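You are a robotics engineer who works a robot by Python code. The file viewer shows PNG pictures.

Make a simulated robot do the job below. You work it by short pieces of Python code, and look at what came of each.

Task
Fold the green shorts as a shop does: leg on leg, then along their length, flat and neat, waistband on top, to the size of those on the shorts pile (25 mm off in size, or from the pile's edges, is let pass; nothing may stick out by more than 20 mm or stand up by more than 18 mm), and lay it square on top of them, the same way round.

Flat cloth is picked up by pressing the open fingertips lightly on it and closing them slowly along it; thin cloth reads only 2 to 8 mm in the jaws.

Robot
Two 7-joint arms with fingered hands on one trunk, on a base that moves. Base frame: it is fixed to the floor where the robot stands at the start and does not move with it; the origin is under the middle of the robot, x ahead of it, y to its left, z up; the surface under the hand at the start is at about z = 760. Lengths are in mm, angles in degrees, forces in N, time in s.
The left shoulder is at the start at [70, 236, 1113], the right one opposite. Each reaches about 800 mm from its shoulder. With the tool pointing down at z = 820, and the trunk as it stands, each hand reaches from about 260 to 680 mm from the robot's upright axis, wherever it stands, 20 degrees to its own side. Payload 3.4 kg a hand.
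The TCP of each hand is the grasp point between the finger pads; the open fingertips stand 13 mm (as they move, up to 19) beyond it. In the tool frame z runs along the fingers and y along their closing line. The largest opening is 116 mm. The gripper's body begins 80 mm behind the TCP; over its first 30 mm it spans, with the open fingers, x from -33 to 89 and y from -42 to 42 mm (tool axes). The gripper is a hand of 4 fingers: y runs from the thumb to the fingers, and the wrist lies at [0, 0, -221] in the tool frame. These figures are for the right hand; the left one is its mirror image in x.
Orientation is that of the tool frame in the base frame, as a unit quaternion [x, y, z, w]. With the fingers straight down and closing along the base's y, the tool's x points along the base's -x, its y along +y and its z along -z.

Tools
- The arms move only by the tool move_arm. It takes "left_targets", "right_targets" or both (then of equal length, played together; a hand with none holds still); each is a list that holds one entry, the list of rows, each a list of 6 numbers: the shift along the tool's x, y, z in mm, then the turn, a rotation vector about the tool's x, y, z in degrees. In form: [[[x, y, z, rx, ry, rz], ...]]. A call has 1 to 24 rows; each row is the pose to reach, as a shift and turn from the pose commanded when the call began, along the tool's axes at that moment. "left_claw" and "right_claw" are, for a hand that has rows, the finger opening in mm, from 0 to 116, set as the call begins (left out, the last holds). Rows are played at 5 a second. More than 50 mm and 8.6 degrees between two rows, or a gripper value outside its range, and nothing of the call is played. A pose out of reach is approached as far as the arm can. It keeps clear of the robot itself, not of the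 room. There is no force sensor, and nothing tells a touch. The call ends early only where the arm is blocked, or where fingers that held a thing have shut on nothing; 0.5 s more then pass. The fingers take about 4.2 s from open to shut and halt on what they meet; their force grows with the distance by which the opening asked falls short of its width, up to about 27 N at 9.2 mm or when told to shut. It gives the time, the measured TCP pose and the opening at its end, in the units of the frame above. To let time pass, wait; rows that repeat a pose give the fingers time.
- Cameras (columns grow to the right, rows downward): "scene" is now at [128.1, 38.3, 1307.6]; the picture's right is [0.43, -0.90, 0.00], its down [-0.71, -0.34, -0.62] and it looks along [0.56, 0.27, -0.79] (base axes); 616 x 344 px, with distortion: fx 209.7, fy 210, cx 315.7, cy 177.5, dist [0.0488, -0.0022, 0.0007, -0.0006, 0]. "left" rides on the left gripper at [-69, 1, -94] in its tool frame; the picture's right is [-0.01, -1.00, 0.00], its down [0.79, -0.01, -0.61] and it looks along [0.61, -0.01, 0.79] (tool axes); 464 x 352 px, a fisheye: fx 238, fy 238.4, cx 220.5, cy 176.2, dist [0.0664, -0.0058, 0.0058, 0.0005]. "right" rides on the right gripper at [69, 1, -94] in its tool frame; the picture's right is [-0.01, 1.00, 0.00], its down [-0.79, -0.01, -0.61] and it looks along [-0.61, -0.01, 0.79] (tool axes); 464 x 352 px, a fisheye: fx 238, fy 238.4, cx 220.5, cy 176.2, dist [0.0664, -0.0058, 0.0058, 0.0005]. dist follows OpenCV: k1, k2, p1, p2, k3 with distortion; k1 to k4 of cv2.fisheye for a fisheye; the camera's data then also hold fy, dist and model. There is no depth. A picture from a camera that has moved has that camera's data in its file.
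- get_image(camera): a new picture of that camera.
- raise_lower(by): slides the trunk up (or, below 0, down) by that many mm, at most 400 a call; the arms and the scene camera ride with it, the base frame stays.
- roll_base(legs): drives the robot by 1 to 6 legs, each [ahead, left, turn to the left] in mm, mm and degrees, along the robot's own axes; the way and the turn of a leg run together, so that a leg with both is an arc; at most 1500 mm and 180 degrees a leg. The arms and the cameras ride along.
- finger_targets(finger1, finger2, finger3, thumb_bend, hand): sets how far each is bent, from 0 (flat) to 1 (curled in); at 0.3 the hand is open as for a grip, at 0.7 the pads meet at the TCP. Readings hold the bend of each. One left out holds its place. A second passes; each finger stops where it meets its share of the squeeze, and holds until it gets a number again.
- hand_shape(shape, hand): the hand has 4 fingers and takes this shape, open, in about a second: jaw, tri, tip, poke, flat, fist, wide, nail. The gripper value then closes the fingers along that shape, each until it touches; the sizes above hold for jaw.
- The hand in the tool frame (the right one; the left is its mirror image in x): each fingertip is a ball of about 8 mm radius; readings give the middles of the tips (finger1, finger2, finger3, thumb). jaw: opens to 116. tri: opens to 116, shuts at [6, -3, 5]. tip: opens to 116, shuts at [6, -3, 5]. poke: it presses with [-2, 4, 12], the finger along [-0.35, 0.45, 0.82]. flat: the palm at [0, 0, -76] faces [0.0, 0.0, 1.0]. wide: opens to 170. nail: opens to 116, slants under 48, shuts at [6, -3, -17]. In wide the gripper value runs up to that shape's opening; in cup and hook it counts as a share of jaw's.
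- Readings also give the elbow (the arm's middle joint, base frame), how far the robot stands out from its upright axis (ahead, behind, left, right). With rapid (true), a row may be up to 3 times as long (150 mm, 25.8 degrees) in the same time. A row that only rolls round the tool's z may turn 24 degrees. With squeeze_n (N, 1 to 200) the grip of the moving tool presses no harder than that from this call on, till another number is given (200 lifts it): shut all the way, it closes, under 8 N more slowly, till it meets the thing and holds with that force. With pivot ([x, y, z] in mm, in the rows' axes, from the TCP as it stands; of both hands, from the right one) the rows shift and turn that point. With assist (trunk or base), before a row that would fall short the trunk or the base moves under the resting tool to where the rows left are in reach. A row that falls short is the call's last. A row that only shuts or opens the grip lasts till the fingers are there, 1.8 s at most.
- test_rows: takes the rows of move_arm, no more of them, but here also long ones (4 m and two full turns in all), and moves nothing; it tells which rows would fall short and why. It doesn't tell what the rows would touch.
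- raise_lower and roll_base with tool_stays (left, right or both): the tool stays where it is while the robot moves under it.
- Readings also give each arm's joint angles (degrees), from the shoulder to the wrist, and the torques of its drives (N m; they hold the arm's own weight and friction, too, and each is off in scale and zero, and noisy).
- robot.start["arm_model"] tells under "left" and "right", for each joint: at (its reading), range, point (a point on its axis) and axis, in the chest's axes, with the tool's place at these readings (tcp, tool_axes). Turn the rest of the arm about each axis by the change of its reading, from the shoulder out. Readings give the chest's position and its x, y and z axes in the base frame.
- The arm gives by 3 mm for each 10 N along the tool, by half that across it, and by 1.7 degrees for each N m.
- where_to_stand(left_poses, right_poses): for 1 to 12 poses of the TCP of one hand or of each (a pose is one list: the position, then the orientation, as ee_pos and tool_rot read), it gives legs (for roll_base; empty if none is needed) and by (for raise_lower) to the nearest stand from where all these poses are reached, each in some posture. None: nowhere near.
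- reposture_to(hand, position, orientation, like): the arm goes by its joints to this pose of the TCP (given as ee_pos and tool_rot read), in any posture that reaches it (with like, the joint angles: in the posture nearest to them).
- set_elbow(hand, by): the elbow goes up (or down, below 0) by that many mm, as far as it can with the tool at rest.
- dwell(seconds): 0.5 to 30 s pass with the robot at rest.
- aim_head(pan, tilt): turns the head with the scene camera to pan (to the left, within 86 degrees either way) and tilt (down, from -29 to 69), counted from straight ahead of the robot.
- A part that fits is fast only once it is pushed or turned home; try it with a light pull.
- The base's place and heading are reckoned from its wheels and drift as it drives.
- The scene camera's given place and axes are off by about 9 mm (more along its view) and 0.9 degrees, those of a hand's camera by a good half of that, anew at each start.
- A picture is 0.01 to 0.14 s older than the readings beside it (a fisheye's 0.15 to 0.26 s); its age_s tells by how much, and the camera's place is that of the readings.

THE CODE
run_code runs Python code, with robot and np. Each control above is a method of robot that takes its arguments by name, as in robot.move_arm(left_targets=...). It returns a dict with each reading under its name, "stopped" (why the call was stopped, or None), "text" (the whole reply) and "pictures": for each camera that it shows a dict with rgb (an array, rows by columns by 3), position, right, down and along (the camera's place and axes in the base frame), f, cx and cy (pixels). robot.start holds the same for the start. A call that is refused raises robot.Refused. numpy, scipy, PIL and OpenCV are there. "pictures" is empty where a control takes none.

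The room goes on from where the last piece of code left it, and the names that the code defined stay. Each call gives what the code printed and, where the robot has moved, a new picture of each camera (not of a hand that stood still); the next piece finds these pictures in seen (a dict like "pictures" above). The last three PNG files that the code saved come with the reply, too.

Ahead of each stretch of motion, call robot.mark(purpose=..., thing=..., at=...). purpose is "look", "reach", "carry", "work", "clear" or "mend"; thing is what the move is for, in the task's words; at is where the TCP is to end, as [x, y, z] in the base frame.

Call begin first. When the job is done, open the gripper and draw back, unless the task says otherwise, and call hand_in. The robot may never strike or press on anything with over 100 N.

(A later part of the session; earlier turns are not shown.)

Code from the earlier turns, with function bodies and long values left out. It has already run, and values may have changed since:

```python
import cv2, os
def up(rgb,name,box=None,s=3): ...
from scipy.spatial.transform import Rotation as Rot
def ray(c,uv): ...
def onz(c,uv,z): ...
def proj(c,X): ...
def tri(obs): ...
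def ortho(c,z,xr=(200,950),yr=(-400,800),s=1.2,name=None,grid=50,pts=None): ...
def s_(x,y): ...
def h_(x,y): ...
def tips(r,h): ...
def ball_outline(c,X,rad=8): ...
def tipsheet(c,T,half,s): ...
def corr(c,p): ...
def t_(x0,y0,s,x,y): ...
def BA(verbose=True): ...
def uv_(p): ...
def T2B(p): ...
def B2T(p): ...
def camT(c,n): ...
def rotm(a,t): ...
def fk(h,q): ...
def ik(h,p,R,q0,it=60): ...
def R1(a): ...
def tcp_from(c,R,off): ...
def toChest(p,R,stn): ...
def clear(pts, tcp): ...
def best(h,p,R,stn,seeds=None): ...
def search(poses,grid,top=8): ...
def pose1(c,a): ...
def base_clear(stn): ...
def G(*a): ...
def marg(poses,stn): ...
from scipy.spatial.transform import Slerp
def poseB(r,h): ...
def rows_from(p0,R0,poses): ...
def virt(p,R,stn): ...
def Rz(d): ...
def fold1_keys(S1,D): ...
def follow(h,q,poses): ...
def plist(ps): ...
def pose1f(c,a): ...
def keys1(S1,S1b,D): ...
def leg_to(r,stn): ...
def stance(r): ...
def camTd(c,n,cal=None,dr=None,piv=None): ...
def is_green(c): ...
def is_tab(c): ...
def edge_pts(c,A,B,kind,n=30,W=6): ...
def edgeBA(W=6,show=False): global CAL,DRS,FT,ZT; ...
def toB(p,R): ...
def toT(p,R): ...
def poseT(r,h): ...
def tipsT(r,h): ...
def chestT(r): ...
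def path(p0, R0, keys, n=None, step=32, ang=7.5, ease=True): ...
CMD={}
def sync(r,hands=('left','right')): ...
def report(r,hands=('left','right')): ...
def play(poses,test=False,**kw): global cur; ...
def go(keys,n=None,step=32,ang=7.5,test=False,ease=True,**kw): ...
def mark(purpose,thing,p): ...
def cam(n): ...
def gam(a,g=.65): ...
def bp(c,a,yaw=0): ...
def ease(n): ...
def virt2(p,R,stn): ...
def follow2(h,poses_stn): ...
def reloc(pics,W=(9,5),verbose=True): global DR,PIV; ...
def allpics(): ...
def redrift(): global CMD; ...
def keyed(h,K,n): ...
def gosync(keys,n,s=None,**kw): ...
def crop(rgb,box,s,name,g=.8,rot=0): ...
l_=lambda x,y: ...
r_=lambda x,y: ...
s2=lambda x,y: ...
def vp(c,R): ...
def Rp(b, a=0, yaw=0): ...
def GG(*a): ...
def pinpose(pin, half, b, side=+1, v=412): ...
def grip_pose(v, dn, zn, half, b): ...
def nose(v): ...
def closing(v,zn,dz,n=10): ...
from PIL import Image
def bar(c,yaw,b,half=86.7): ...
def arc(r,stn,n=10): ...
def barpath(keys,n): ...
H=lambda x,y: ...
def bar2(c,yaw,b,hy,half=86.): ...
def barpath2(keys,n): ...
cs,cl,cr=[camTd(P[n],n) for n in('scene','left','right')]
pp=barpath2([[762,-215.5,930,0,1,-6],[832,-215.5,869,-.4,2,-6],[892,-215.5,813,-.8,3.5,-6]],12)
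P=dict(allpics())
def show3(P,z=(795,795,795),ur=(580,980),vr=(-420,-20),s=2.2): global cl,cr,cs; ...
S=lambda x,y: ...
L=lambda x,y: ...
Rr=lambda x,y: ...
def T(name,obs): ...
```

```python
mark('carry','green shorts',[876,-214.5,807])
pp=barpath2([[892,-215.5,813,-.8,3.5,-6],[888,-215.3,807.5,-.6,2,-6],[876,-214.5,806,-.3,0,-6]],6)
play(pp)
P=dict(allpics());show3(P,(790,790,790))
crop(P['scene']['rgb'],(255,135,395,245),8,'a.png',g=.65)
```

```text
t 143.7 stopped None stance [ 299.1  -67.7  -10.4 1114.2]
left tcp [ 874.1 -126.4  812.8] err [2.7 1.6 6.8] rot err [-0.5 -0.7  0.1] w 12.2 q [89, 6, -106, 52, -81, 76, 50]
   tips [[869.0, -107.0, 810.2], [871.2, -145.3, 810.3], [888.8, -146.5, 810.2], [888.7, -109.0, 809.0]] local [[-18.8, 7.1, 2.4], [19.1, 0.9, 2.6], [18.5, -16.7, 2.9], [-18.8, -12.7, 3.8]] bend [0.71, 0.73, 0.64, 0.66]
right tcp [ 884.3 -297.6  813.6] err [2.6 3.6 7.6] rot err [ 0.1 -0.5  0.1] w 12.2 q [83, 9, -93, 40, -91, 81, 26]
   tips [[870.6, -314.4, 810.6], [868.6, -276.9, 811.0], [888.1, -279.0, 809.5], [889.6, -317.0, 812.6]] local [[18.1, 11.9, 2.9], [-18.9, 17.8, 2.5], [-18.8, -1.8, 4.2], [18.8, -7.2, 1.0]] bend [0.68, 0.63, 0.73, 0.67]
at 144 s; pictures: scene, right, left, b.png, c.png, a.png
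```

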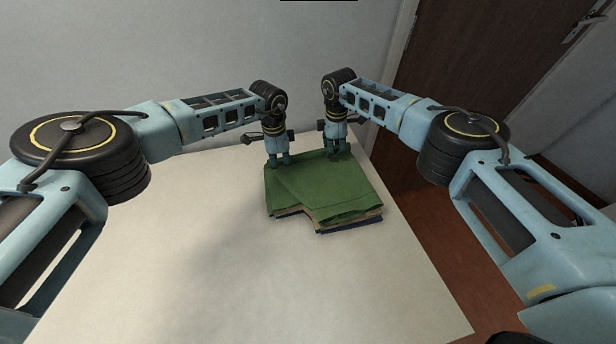

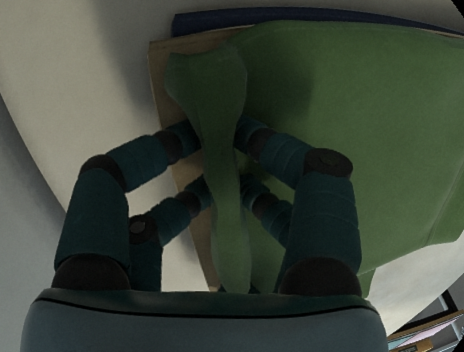

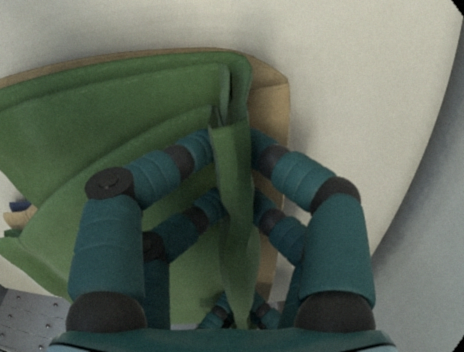

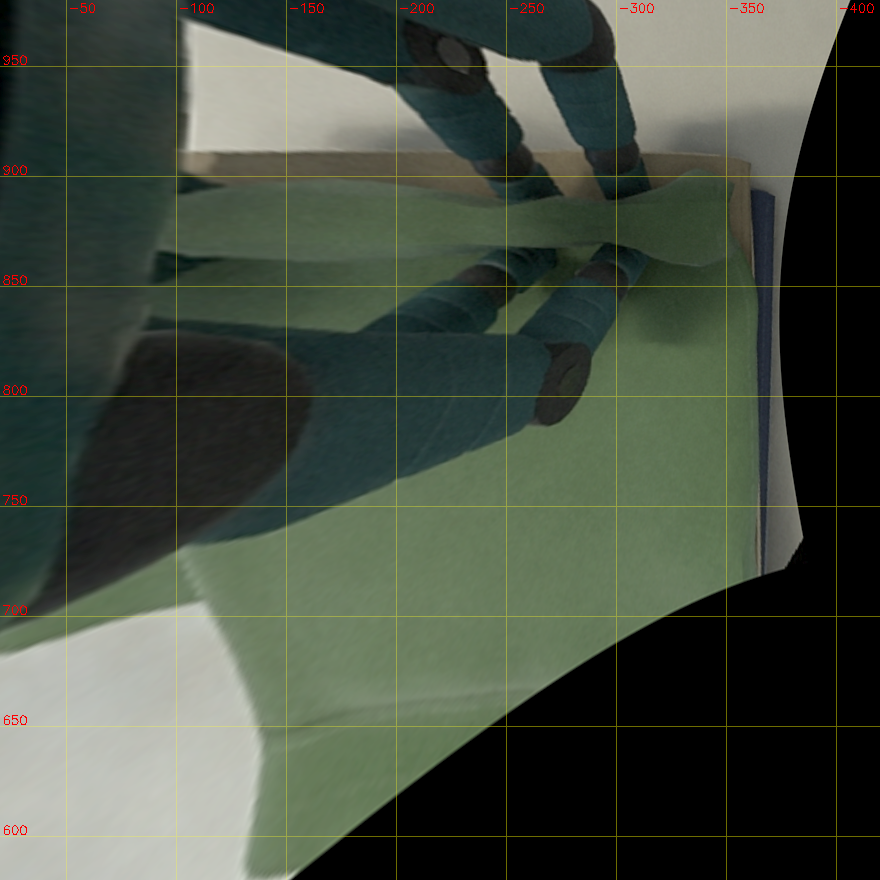

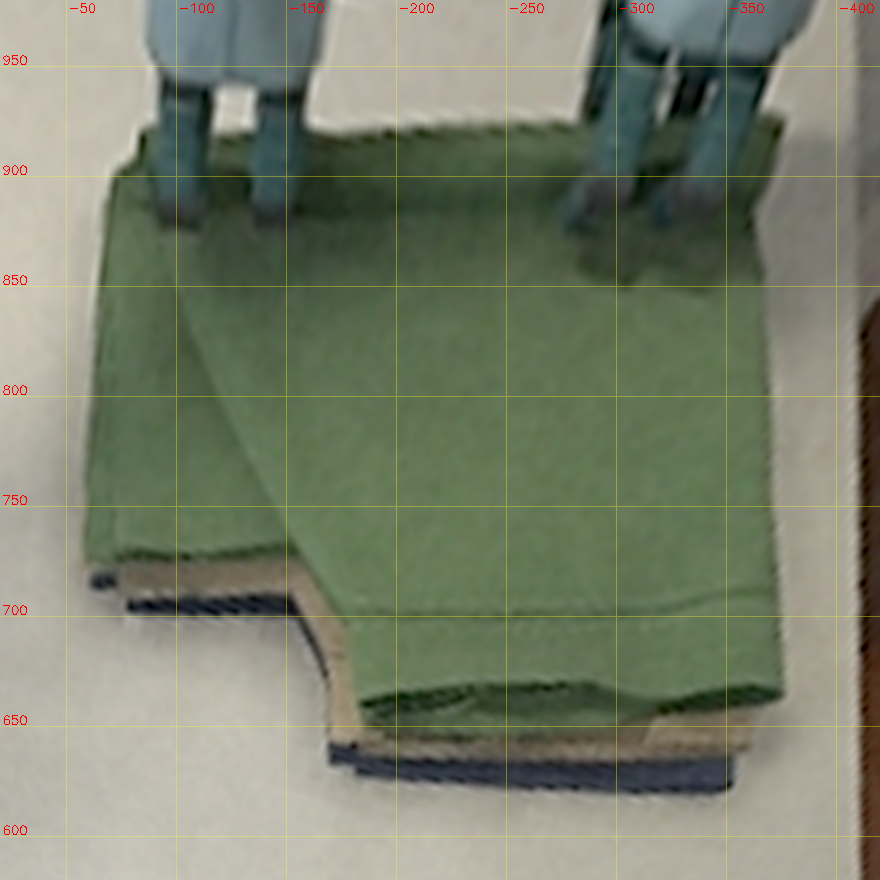

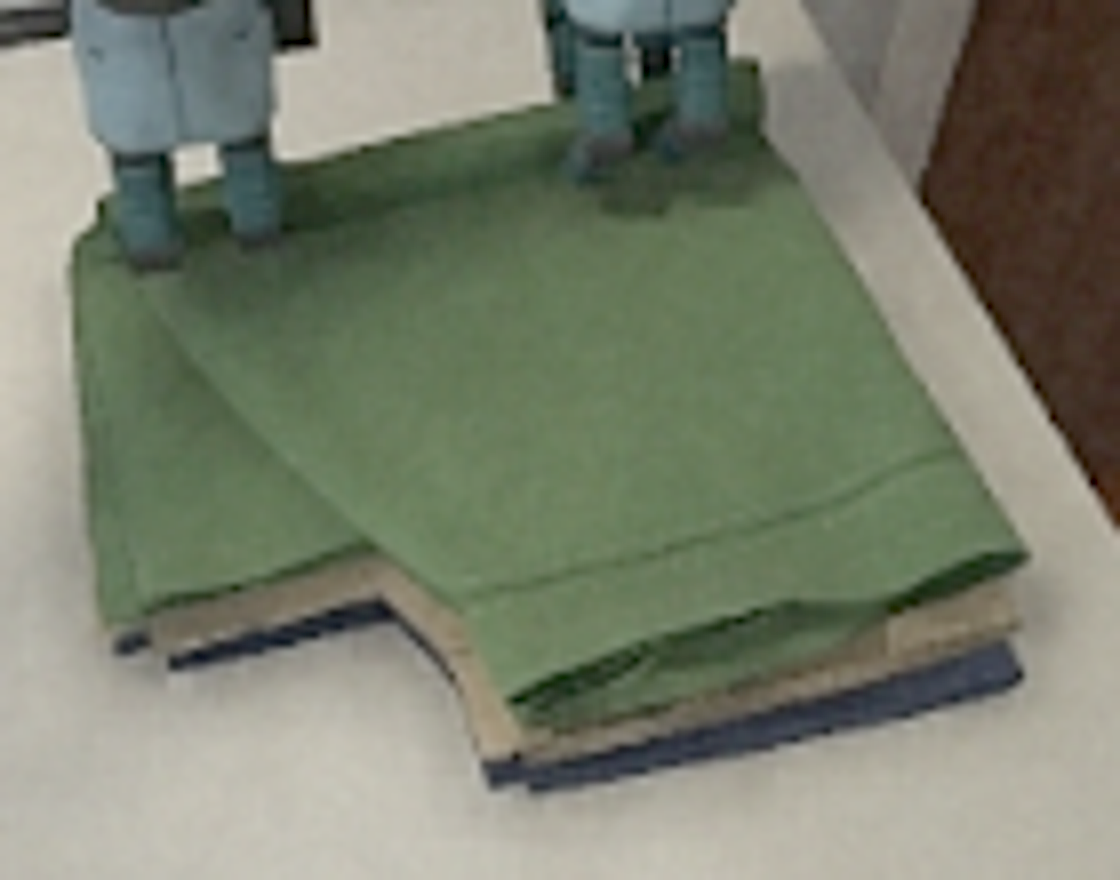

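```python
mark('mend','green shorts',[630,-215.5,1038])
pp=barpath2([[876,-214.5,806,-.3,0,-6],[868,-215.3,824,-.3,0,-6],[790,-215.5,900,0,0,-6],[700,-215.5,980,0,0,-6],[630,-215.5,1038,0,0,-5.5]],13)
play(pp)
P=dict(allpics());show3(P,(790,790,790),ur=(540,940))
```

```text
t 147.5 stopped None stance [ 299.   -67.8  -10.4 1114.6]
left tcp [ 624.8 -128.3 1038.1] err [-0.1  0.7  0.1] rot err [-0.1  0.1  0.3] w 11.8 q [119, 20, -90, 110, -61, 90, 95]
   tips [[619.5, -109.0, 1035.7], [622.6, -146.9, 1035.2], [639.8, -148.3, 1035.2], [638.0, -110.5, 1034.9]] local [[-18.8, 7.1, 2.4], [18.7, 0.5, 2.9], [18.5, -16.7, 2.9], [-19.0, -11.5, 3.2]] bend [0.71, 0.73, 0.65, 0.66]
right tcp [ 636.6 -300.8 1038. ] err [0.4 1.3 0. ] rot err [ 0.1 -0.2  0.1] w 12.2 q [106, 52, -80, 119, -70, 105, 66]
   tips [[621.9, -318.6, 1033.8], [620.6, -280.3, 1035.5], [638.9, -282.6, 1034.2], [642.0, -320.1, 1037.0]] local [[19.1, 12.9, 4.1], [-18.9, 17.8, 2.5], [-18.3, -0.6, 3.9], [18.8, -7.2, 1.0]] bend [0.68, 0.63, 0.73, 0.67]
at 148 s; pictures: scene, right, left, a.png, b.png, c.png
```

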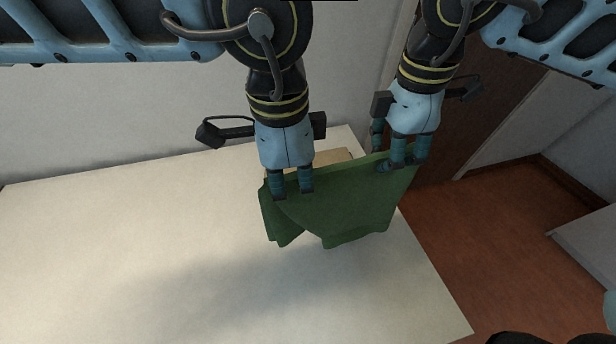

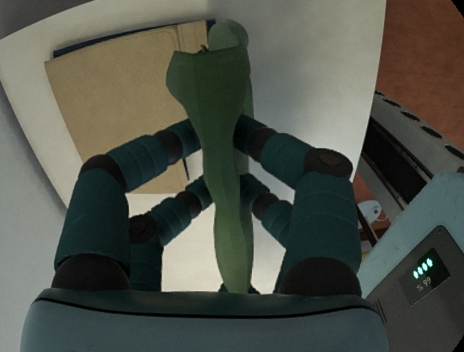

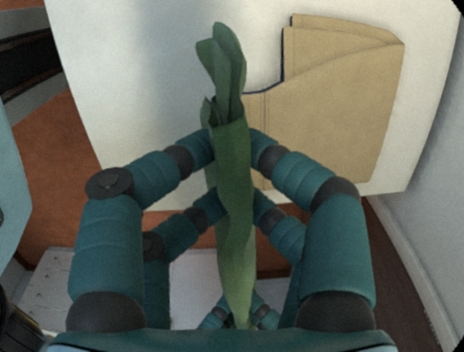

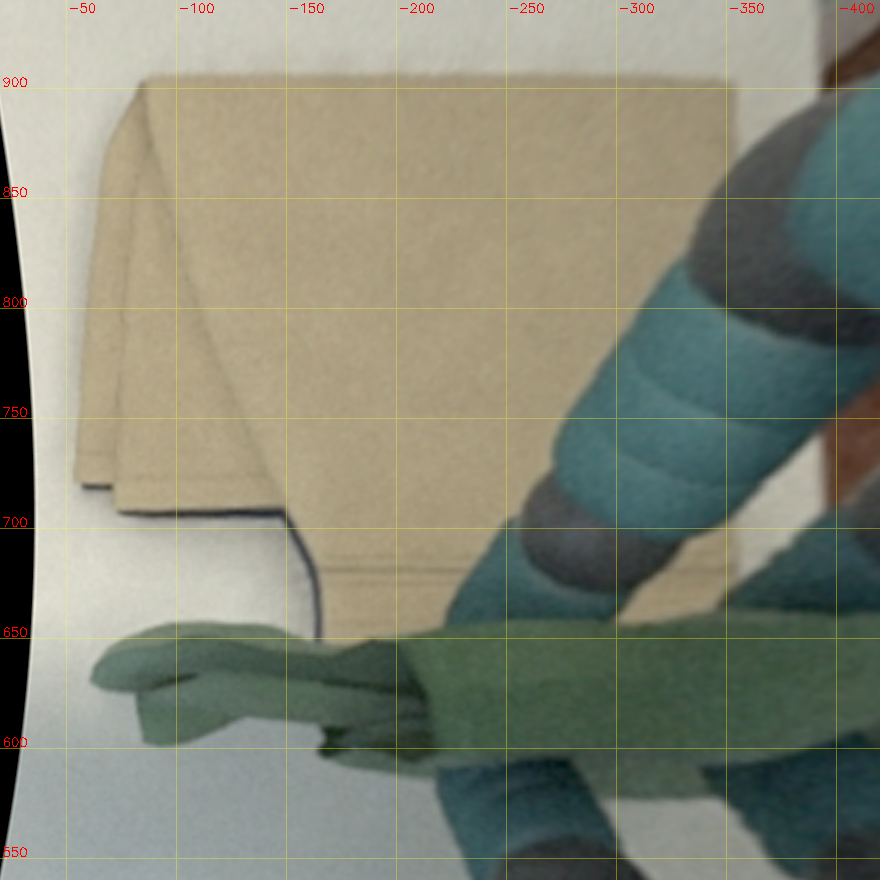

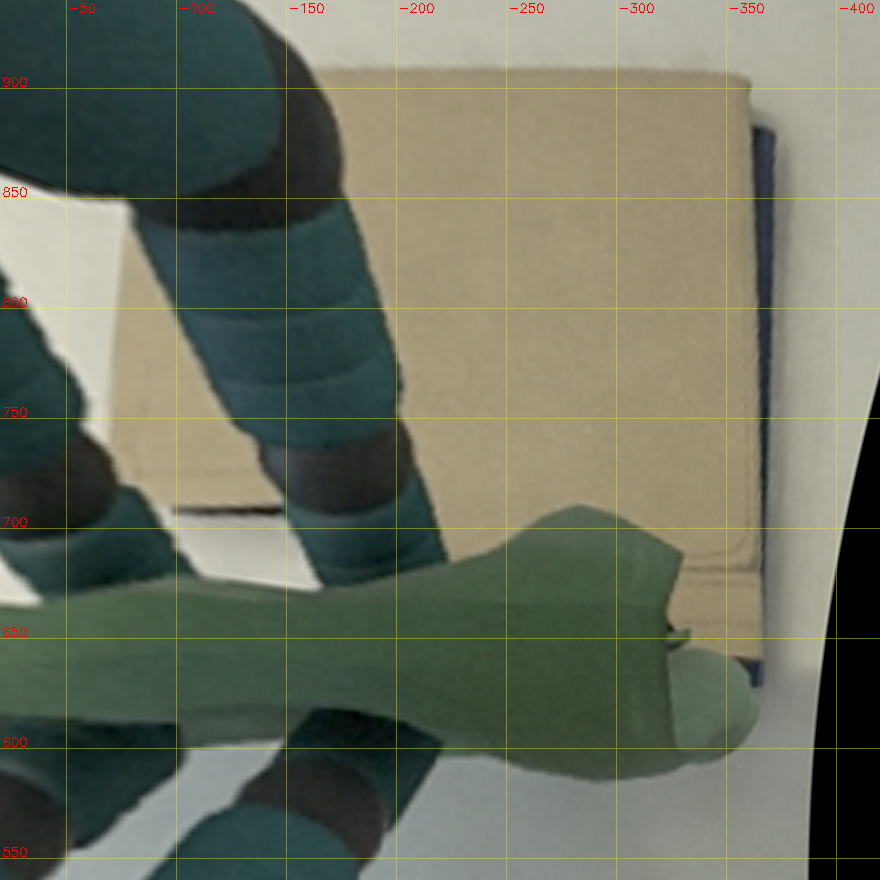

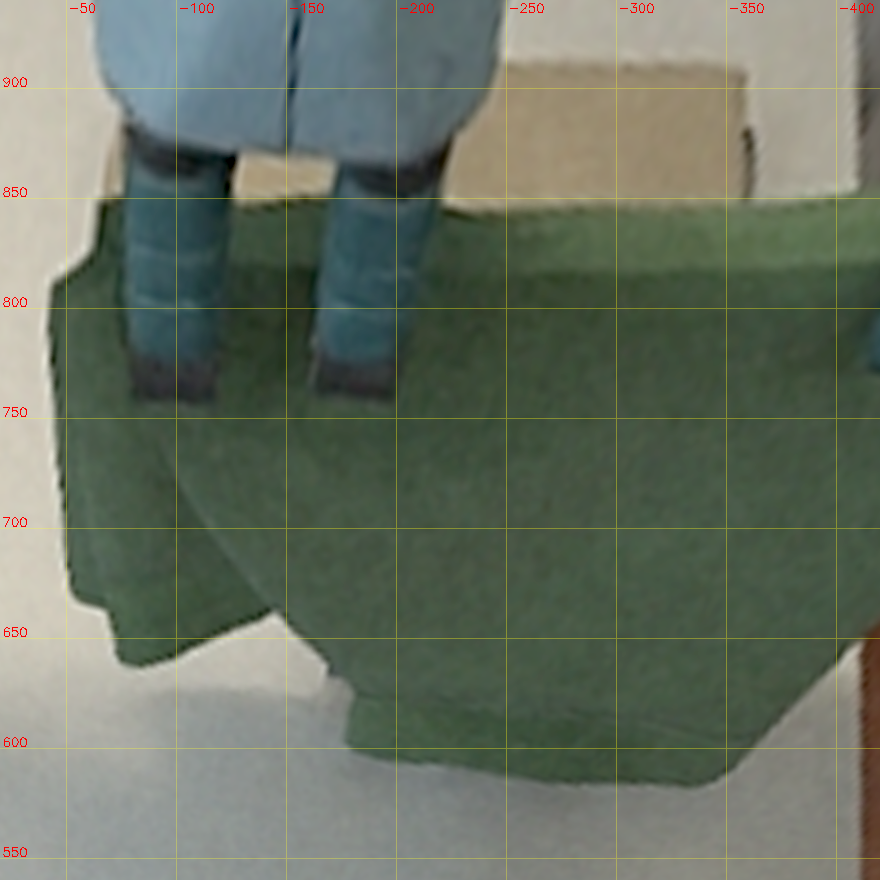

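```python
mark('carry','green shorts',[872,-215,818])
keys=[(630,1038),(622,1037),(614,1034),(614,1030),(624,1026),(644,1016),(666,1000),(688,981),(712,963),(737,946),(761,927),(785,904),(808,881),(828,861),(846,843),(859,829),(867,820),(870,817)][1:]
ps=[]
for i,(u,z) in enumerate(keys):
    t=np.clip((u-690)/180,0,1);ps.append(bar2([u,-215.2,z],-.6*t,2.5*t,-6))
play({h:[p[h] for p in ps] for h in('left','right')})
P=dict(allpics());show3(P,(790,790,790))
crop(P['scene']['rgb'],(255,135,395,245),8,'a.png',g=.65)
```

```text
t 152.0 stopped None stance [ 299.   -67.8  -10.4 1114.5]
left tcp [ 864.7 -128.4  817.6] err [-1.2  0.3  0.8] rot err [-0.2  0.3  0. ] w 11.8 q [91, 8, -107, 59, -82, 74, 54]
   tips [[859.6, -109.0, 814.9], [862.3, -147.0, 814.7], [879.5, -148.6, 815.4], [878.2, -110.7, 814.8]] local [[-18.8, 7.1, 2.4], [18.7, 0.5, 2.9], [18.5, -16.7, 2.9], [-19.0, -11.5, 3.2]] bend [0.71, 0.73, 0.64, 0.66]
right tcp [ 874.3 -300.5  819. ] err [-0.9  1.3  1.7] rot err [0.  0.5 0.3] w 12.2 q [84, 16, -93, 52, -93, 81, 32]
   tips [[861.0, -318.1, 815.2], [858.6, -280.0, 815.9], [878.1, -281.7, 815.5], [879.6, -320.0, 818.3]] local [[18.8, 11.6, 3.4], [-18.9, 17.8, 2.5], [-19.1, -1.8, 3.6], [18.8, -7.2, 1.0]] bend [0.68, 0.63, 0.73, 0.67]
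at 152 s; pictures: scene, right, left, b.png, c.png, a.png
```

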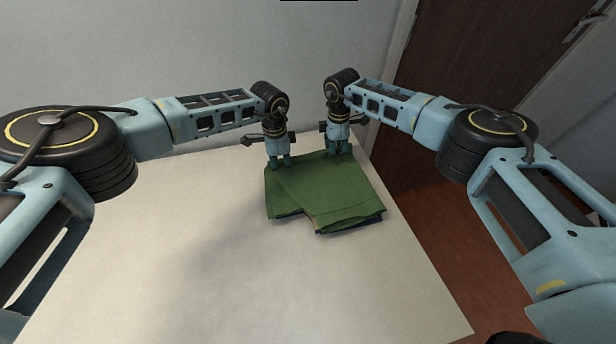

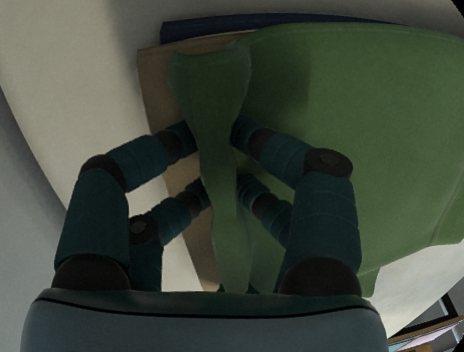

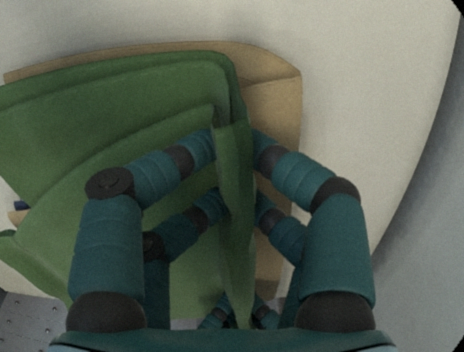

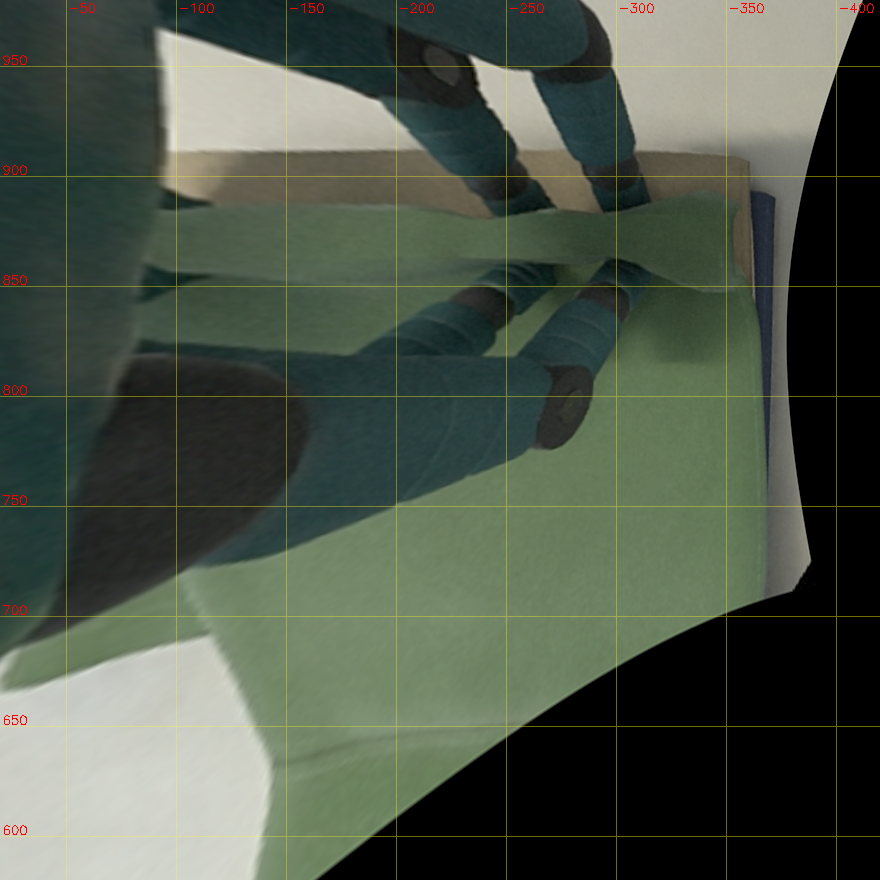

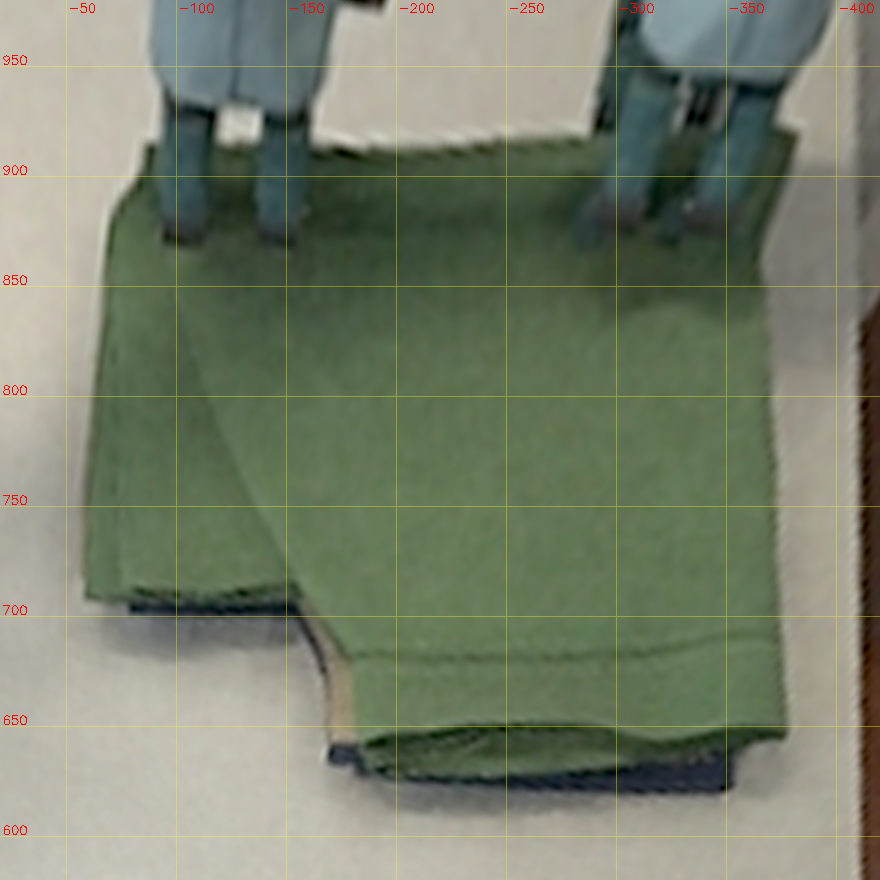

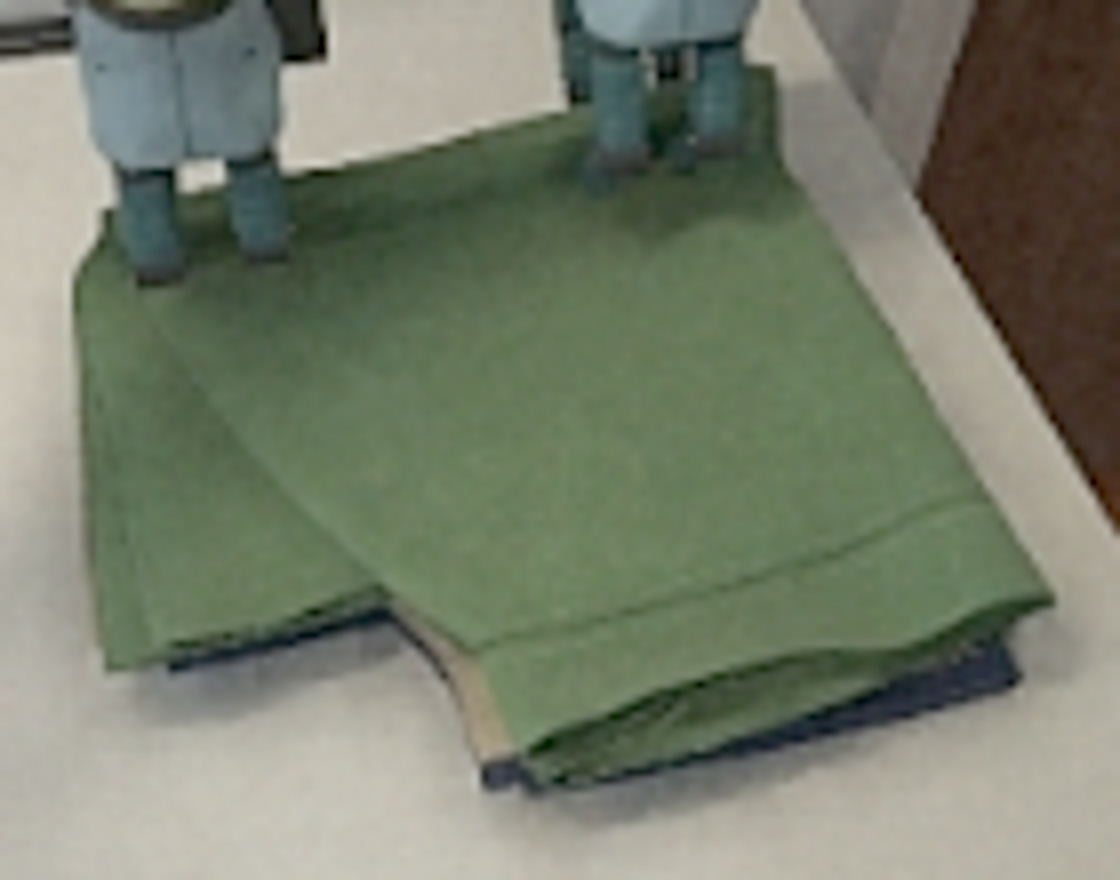

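```python
pp=barpath2([[870,-215.2,817,-.6,2.5,-6],[876,-212.5,816,-.5,3,-6]],3)
play(pp)
mark('clear','green shorts',[872,-212.5,905])
keys=[(877,816),(880,817),(883,819),(886,821),(889,823),(892,825),(894,827),(895,830),(895,836),(894,848),(890,866),(883,886),(876,900),(872,905)]
ps=[bar2([u,-212.5,z],-.5,3+2*min(1,i/6),-6+6*max(0,(i-8)/5)) for i,(u,z) in enumerate(keys)]
play({h:[p[h] for p in ps] for h in('left','right')},left_claw=64,right_claw=64)
P=dict(allpics());show3(P,(800,800,800))
crop(P['scene']['rgb'],(255,135,395,245),8,'c.png',g=.65)
```

```text
t 153.1 stopped None stance [ 299.   -67.9  -10.4 1114.5]
left tcp [ 870.5 -126.   816.7] err [-1.2 -0.1  1. ] rot err [-0.2  0.4  0.1] w 11.8 q [91, 8, -107, 58, -82, 74, 54]
   tips [[865.4, -106.6, 813.9], [868.2, -144.6, 813.9], [885.3, -146.2, 814.6], [884.0, -108.3, 813.9]] local [[-18.8, 7.1, 2.4], [18.7, 0.5, 2.9], [18.5, -16.7, 2.9], [-19.0, -11.5, 3.2]] bend [0.71, 0.73, 0.64, 0.66]
right tcp [ 880.4 -298.8  818.1] err [-1.   0.3  1.8] rot err [-0.2  0.4  0.3] w 12.2 q [84, 14, -93, 49, -93, 80, 31]
   tips [[867.1, -316.4, 814.2], [864.7, -278.3, 814.7], [884.2, -280.0, 814.5], [885.7, -318.2, 817.5]] local [[18.8, 11.6, 3.4], [-18.9, 17.8, 2.5], [-19.1, -1.8, 3.6], [18.8, -7.2, 1.0]] bend [0.68, 0.63, 0.73, 0.67]
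t 156.5 stopped None stance [ 299.1  -67.8  -10.4 1114.4]
left tcp [ 867.6 -125.5  904.6] err [-0.1  1.   0. ] rot err [-0.4 -0.2 -0.2] w 65.0 q [100, 12, -104, 66, -81, 80, 63]
   tips [[826.8, -106.1, 897.0], [827.9, -144.5, 897.2], [908.6, -145.1, 903.1], [909.3, -106.9, 903.6]] local [[-19.4, 41.4, 3.8], [19.0, 40.2, 3.9], [19.4, -40.8, 5.3], [-18.8, -41.4, 4.6]] bend [0.48, 0.48, 0.48, 0.47]
right tcp [ 877.2 -297.6  906.1] err [-0.2  0.9  0.6] rot err [-0.1  0.  -0. ] w 65.0 q [92, 19, -90, 59, -91, 87, 30]
   tips [[837.9, -317.2, 898.0], [837.8, -278.7, 897.2], [916.8, -278.9, 905.8], [917.6, -317.5, 905.0]] local [[19.6, 39.8, 4.7], [-18.9, 40.0, 5.4], [-18.8, -39.5, 3.7], [19.8, -40.2, 4.6]] bend [0.48, 0.48, 0.48, 0.48]
at 157 s; pictures: scene, right, left, a.png, b.png, c.png
```

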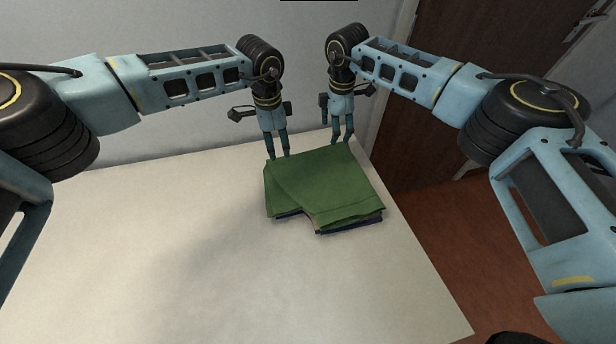

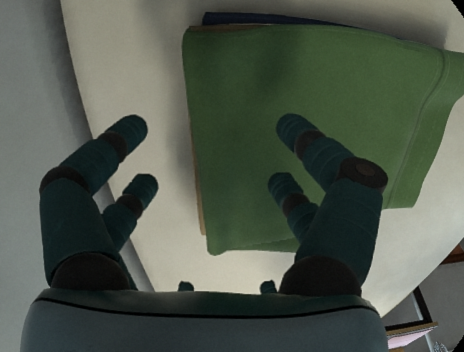

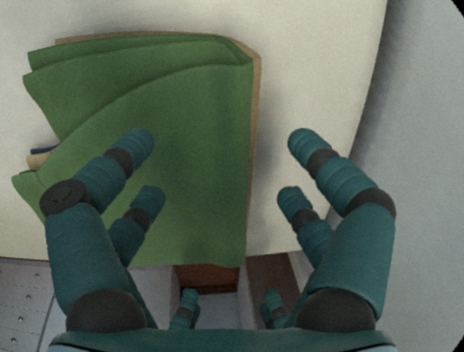

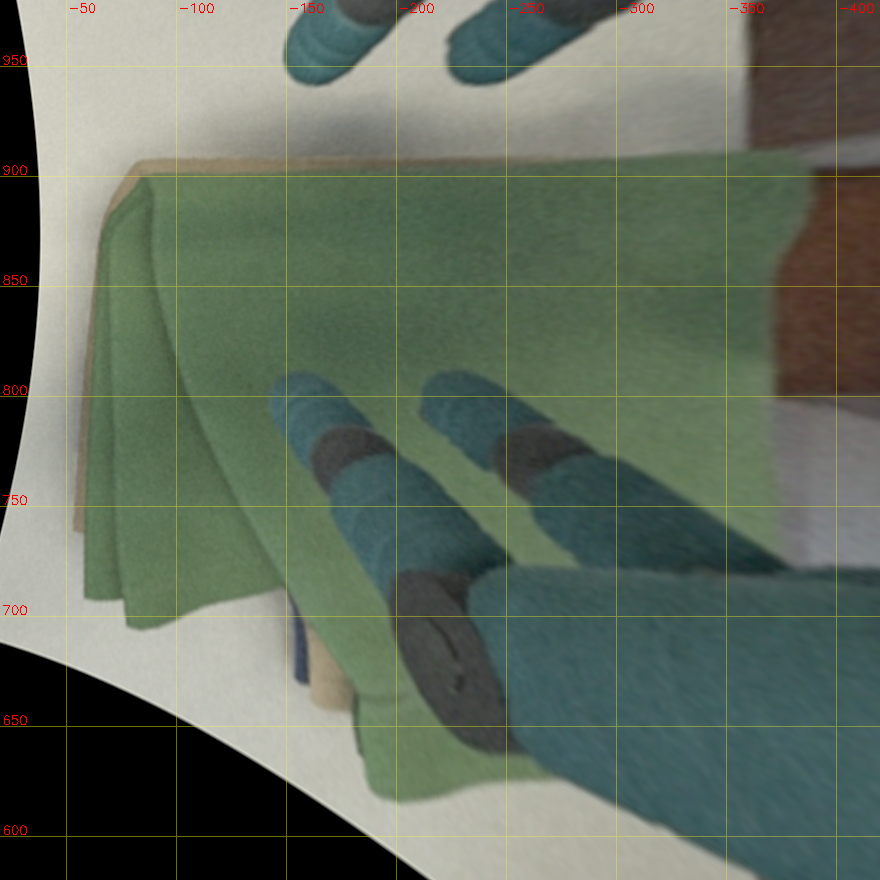

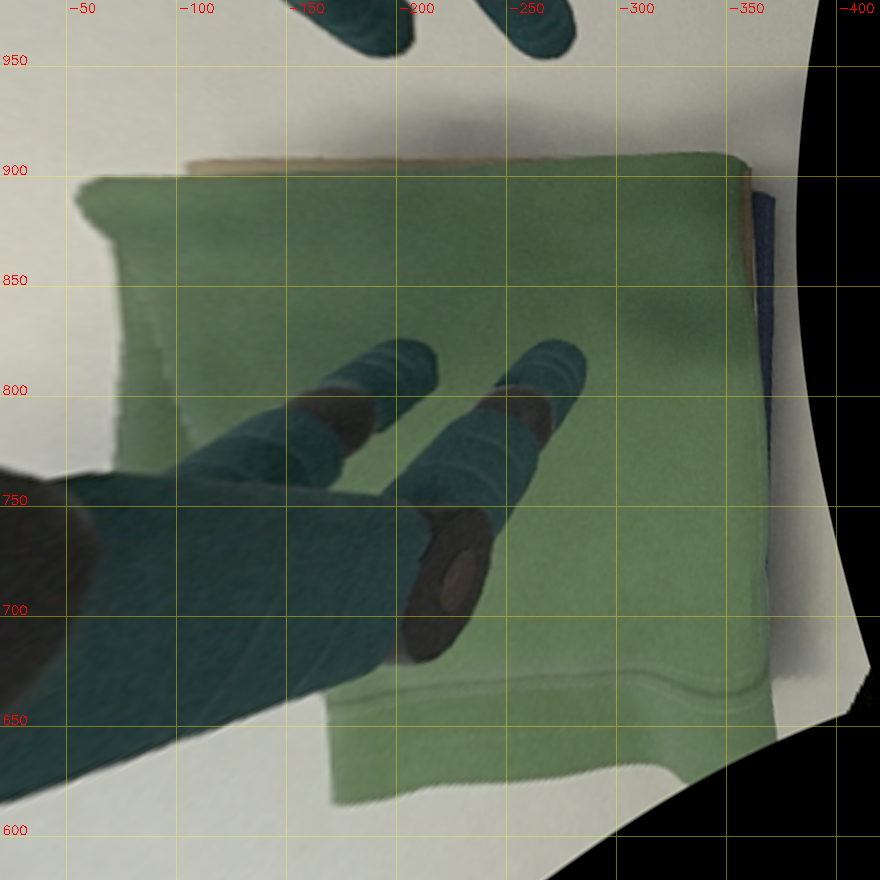

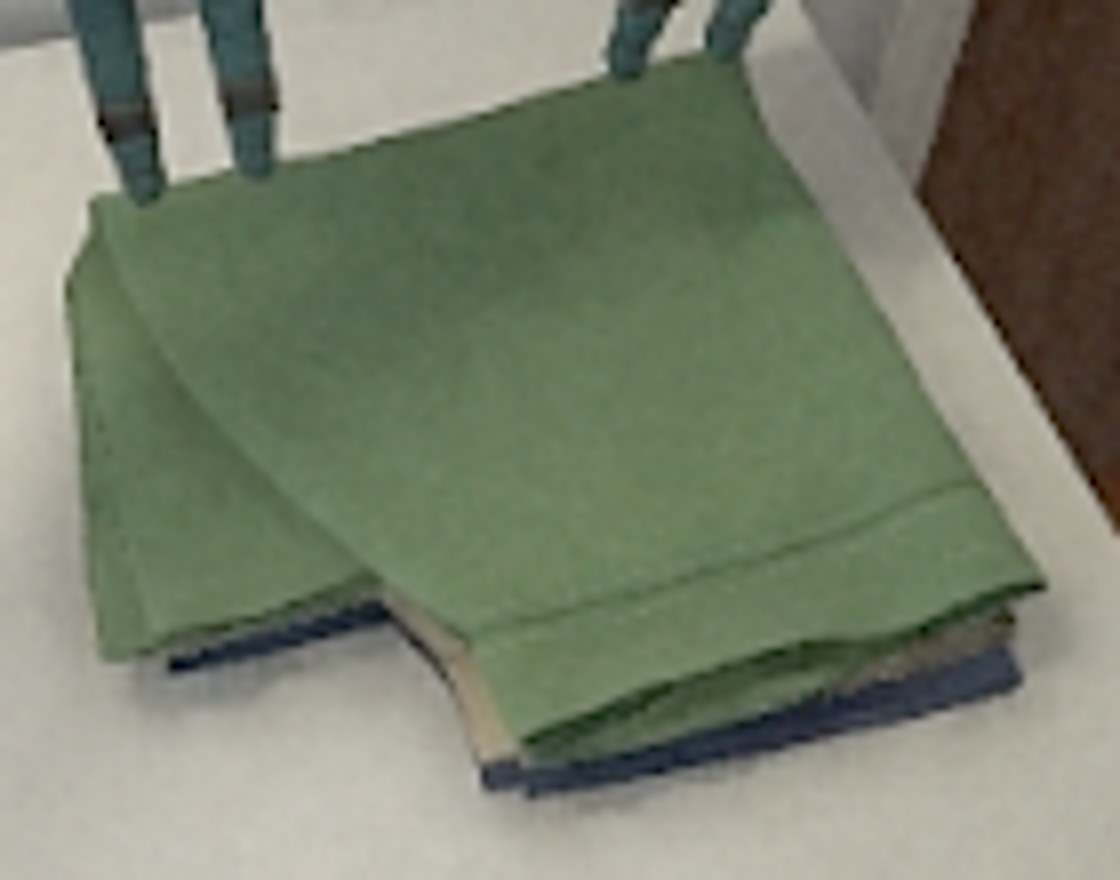

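```python
P_rel=P
def gridcrop(rgb,box,s,name,g=.6,step=20):
    im=Image.fromarray(rgb).crop(box);im=im.resize((int(im.width*s),int(im.height*s)),Image.BICUBIC)
    a=gam(im,g).copy()
    for x in range((box[0]//step+1)*step,box[2],step):
        X=int((x-box[0]+.5)*s);cv2.line(a,(X,0),(X,8),(255,0,0),1);cv2.putText(a,str(x),(X-10,20),0,.4,(255,0,0),1)
    for y in range((box[1]//step+1)*step,box[3],step):
        Y=int((y-box[1]+.5)*s);cv2.line(a,(0,Y),(8,Y),(255,0,0),1);cv2.putText(a,str(y),(10,Y+4),0,.4,(255,0,0),1)
    Image.fromarray(a).save(name)
gridcrop(P['left']['rgb'],(0,20,290,290),4,'a.png')
gridcrop(P['right']['rgb'],(170,0,464,270),4,'b.png',g=.55)
```

```text
at 157 s; pictures: a.png, b.png
```

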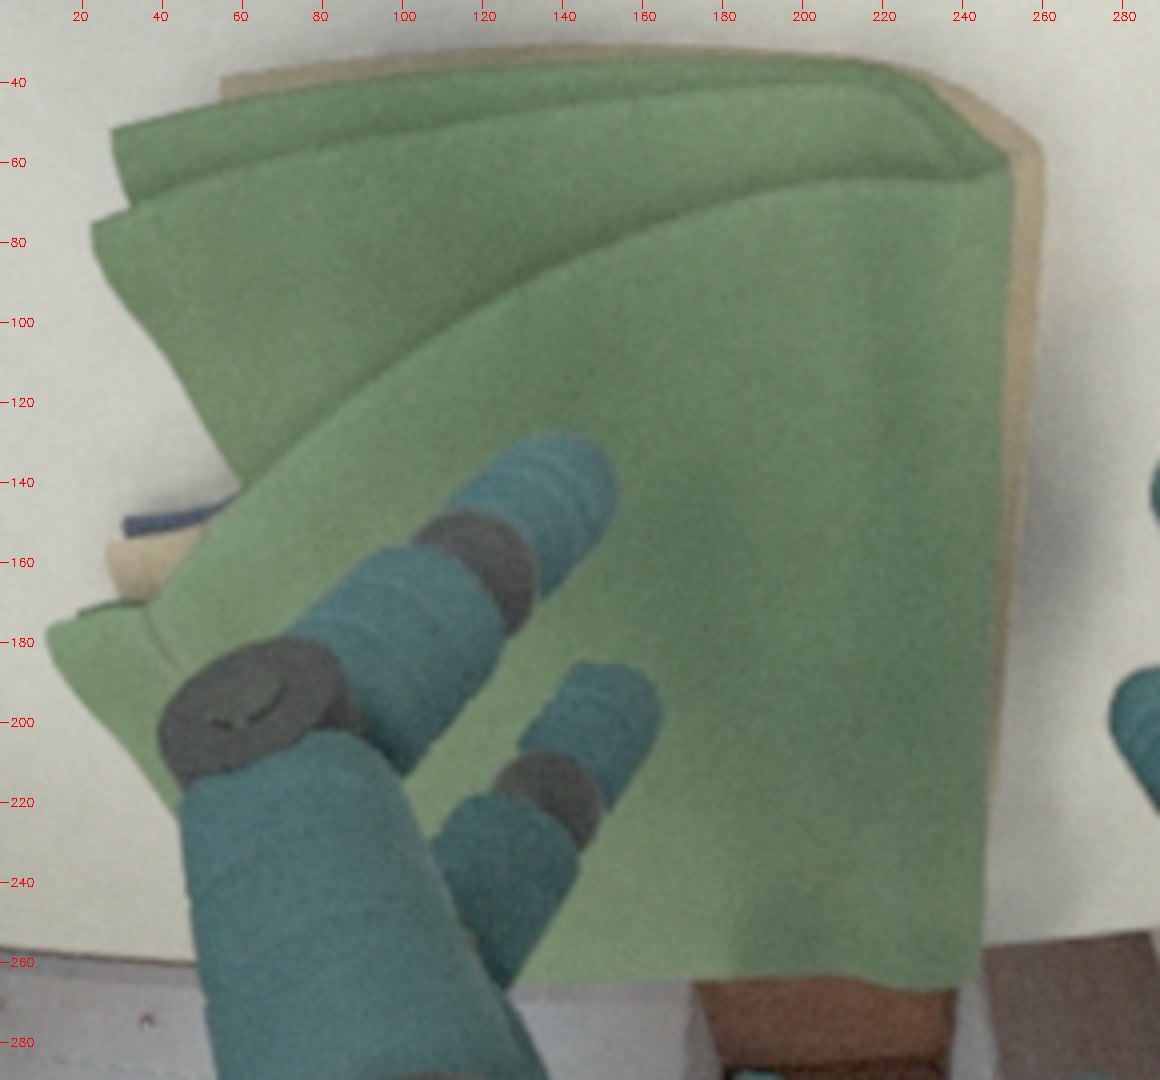

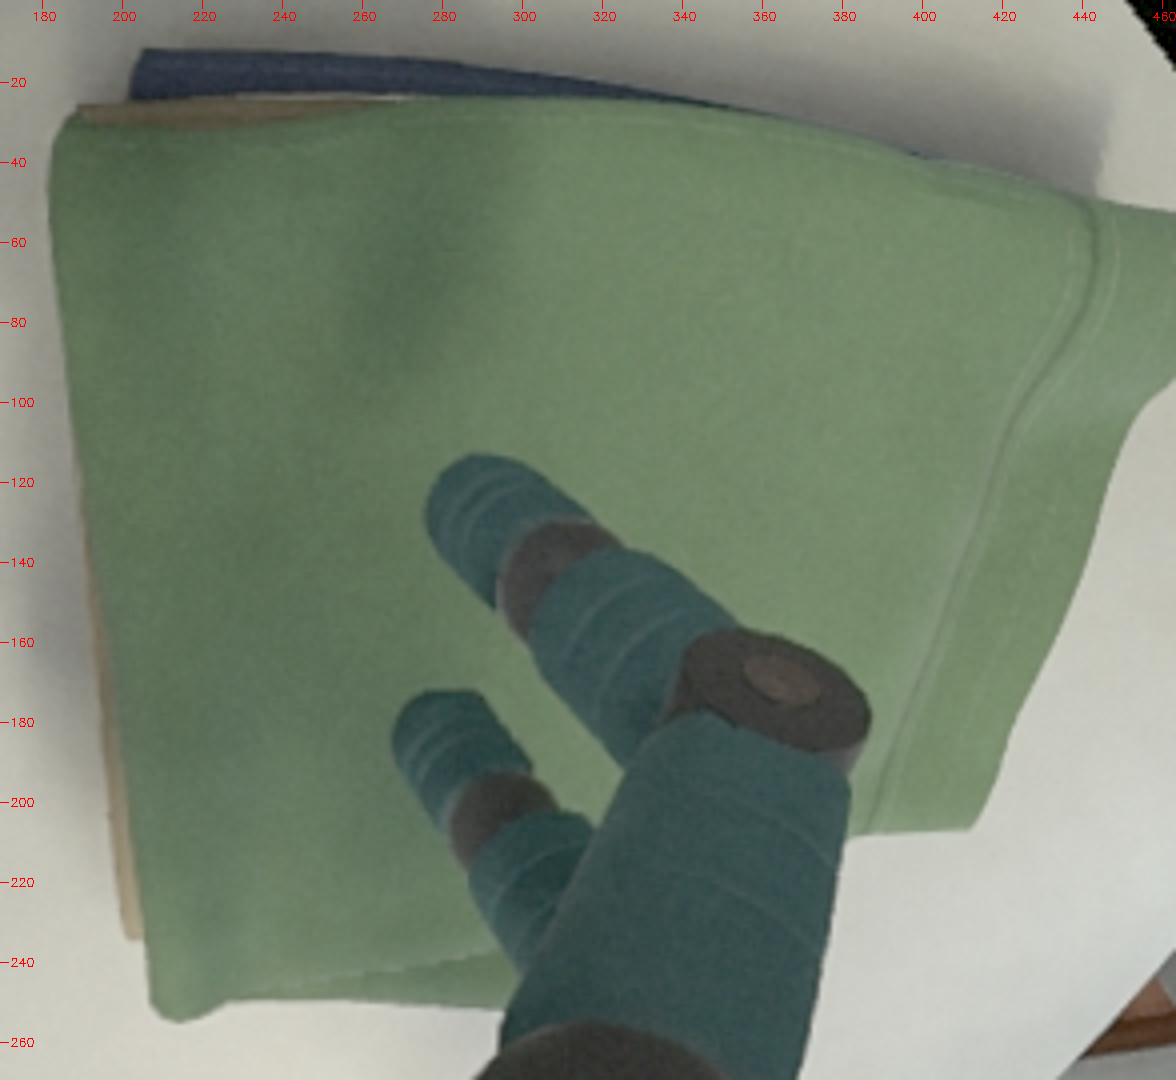

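```python
L=lambda x,y:(x/4-.5,20+y/4-.5);Rr=lambda x,y:(170+x/4-.5,y/4-.5);S=lambda x,y:(255+x/8-.5,135+y/8-.5)
def onv(c,uv,v):
    d=ray(c,uv)[0];return c['position']+d*(v-c['position'][1])/d[1]
print('nose left top',onv(cr,Rr(180,1021),-89).round(1),'L edge',onz(cl,np.array(L(975,180)),808).round(1))
print('nose right top',[onv(cl,L(935,990),v).round(1) for v in(-345,-355)])
for x in(540,620,700,780,850): print('right edge',[onv(cl,L(x,{540:984,620:981,700:978,780:976,850:975}[x]),v).round(1) for v in(-350,-360)])
T('tan corner nose left',[(cl,L(1040,148)),(cr,Rr(125,938))])
T('wb top left',[(cl,L(47,632)),(cr,Rr(972,827)),(cs,S(522,742))])
T('seam left',[(cl,L(146,608)),(cr,Rr(872,830)),(cs,S(475,637))])
T('seam right',[(cr,Rr(1085,200)),(cs,S(975,487))])
T('hem inner',[(cl,L(93,225)),(cs,S(152,643))])
T('hem outer',[(cl,L(112,130)),(cs,S(103,660))])
T('nose left',[(cl,L(1005,160)),(cs,S(93,200))])
# curve stereo: points of the scene's curve matched to the right camera's curve
def curve_stereo(ca,A,cb,B):
    B=np.array(B,float);t=np.linspace(0,len(B)-1,300);Bd=np.c_[np.interp(t,np.arange(len(B)),B[:,0]),np.interp(t,np.arange(len(B)),B[:,1])]
    for a in A:
        d=ray(ca,a)[0];zs=np.arange(780,835,.25);X=ca['position']+d*((zs-ca['position'][2])/d[2])[:,None]
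        e=np.linalg.norm(proj(cb,X)[:,None]-Bd[None],axis=2).min(1);i=e.argmin();print('  ',X[i].round(1),round(e[i],2))
print('seam');curve_stereo(cs,[S(*p) for p in[(520,626),(600,607),(700,577),(800,545),(860,522),(910,498),(945,487)]],cr,[Rr(*p) for p in[(1085,200),(1096,240),(1092,280),(1078,325),(1050,365),(1020,405),(1000,450),(980,515),(955,590),(925,670),(895,750),(872,830)]])
print('edge');curve_stereo(cs,[S(*p) for p in[(560,725),(620,700),(680,675),(740,657),(800,640),(860,637),(910,628),(950,610)]],cr,[Rr(*p) for p in[(1176,378),(1145,405),(1125,440),(1105,500),(1088,565),(1060,630),(1025,700),(1010,740),(995,785),(972,827)]])
```

```text
nose left top [885.9 -89.  822. ] L edge [[891.7 -87.7 808. ]]
nose right top [array([ 890. , -345. ,  825.7]), array([ 891. , -355. ,  819.9])]
right edge [array([ 746.8, -350. ,  813.9]), array([ 743.1, -360. ,  807.8])]
right edge [array([ 777.1, -350. ,  812.8]), array([ 774.3, -360. ,  806.7])]
right edge [array([ 806.6, -350. ,  812.4]), array([ 804.8, -360. ,  806.2])]
right edge [array([ 835.6, -350. ,  812.9]), array([ 834.8, -360. ,  806.8])]
right edge [array([ 860.8, -350. ,  814.1]), array([ 860.8, -360. ,  808. ])]
tan corner nose left [910.3 -85.1 784.1] [0.2, 0.2]
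wb top left [ 634.  -182.8  813.2] [2.4, 4.1, 2.9]
seam left [ 672.9 -178.9  811.4] [2.7, 4.9, 3.6]
seam right [ 685.1 -365.4  809.6] [3.9, 3.9]
hem inner [704.2 -76.3 810. ] [0.0, 0.0]
hem outer [708.3 -58.7 799.5] [0.5, 0.5]
nose left [896.4 -83.6 815.8] [1.5, 1.5]
seam
   [ 674.5 -192.4  815.2] 0.26
   [ 676.3 -220.7  810.5] 0.17
   [ 678.7 -257.   808.8] 0.33
   [ 681.5 -294.4  808. ] 0.06
   [ 683.3 -316.9  810. ] 0.06
   [ 683.8 -334.1  817.2] 0.23
   [ 683.4 -346.3  819.8] 0.16
edge
   [ 636.9 -194.   818.5] 0.14
   [ 639.7 -214.7  818.5] 0.12
   [ 643.1 -236.   817.2] 0.1
   [ 643.9 -256.7  817. ] 0.05
   [ 644.5 -277.7  816.5] 0.12
   [ 642.8 -298.9  810.8] 0.13
   [ 642.2 -316.8  808.8] 0.06
   [ 642.7 -330.2  813.5] 0.13
at 157 s; pictures: none, as the robot has not moved
```

```python
mark('work','green shorts',[877,-112,806])
Rq=Rp(2,0,0)
tg={'left':np.array([876,-113,801.]),'right':np.array([879,-331,801.])}
ps={}
for h in tg:
    p0,R0=CMD[h];p1,_=vp(tg[h]+[0,0,32],Rq);s=Slerp([0,1],Rot.from_matrix([R0,Rq]))
    seq=[(p0+(p1-p0)*np.array([min(1,t*1.25),min(1,t*1.25),t]),s(t).as_matrix()) for t in(.06,.18,.35,.52,.69,.86,1)]
    seq+=[vp(tg[h]+[0,0,dz],Rq) for dz in(23,15,8,3,0,0,0,0)]
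    ps[h]=seq
play(ps,left_claw=16,right_claw=16)
```

```text
t 160.1 stopped None stance [ 299.   -67.8  -10.4 1114.6]
left tcp [ 874.6 -112.4  812.7] err [-1.3  0.6  7.5] rot err [-0.3 -0.3 -0.3] w 14.8 q [90, 9, -107, 57, -83, 74, 57]
   tips [[859.4, -93.4, 806.9], [859.7, -131.3, 807.4], [890.2, -131.2, 808.6], [890.8, -95.1, 808.8]] local [[-18.9, 15.5, 5.1], [19.0, 15.0, 4.8], [18.7, -15.5, 4.8], [-17.4, -16.0, 4.5]] bend [0.65, 0.65, 0.65, 0.65]
right tcp [ 878.8 -329.4  814.2] err [-0.   1.6  9. ] rot err [ 0.  -0.8  0.1] w 14.8 q [83, 17, -93, 48, -93, 79, 21]
   tips [[862.7, -348.5, 808.6], [864.4, -310.2, 809.0], [893.2, -310.5, 811.0], [895.4, -347.1, 809.7]] local [[19.1, 16.4, 4.8], [-19.2, 14.6, 4.5], [-18.9, -14.2, 3.9], [17.7, -16.3, 5.3]] bend [0.64, 0.65, 0.65, 0.65]
at 160 s; pictures: scene, right, left
```

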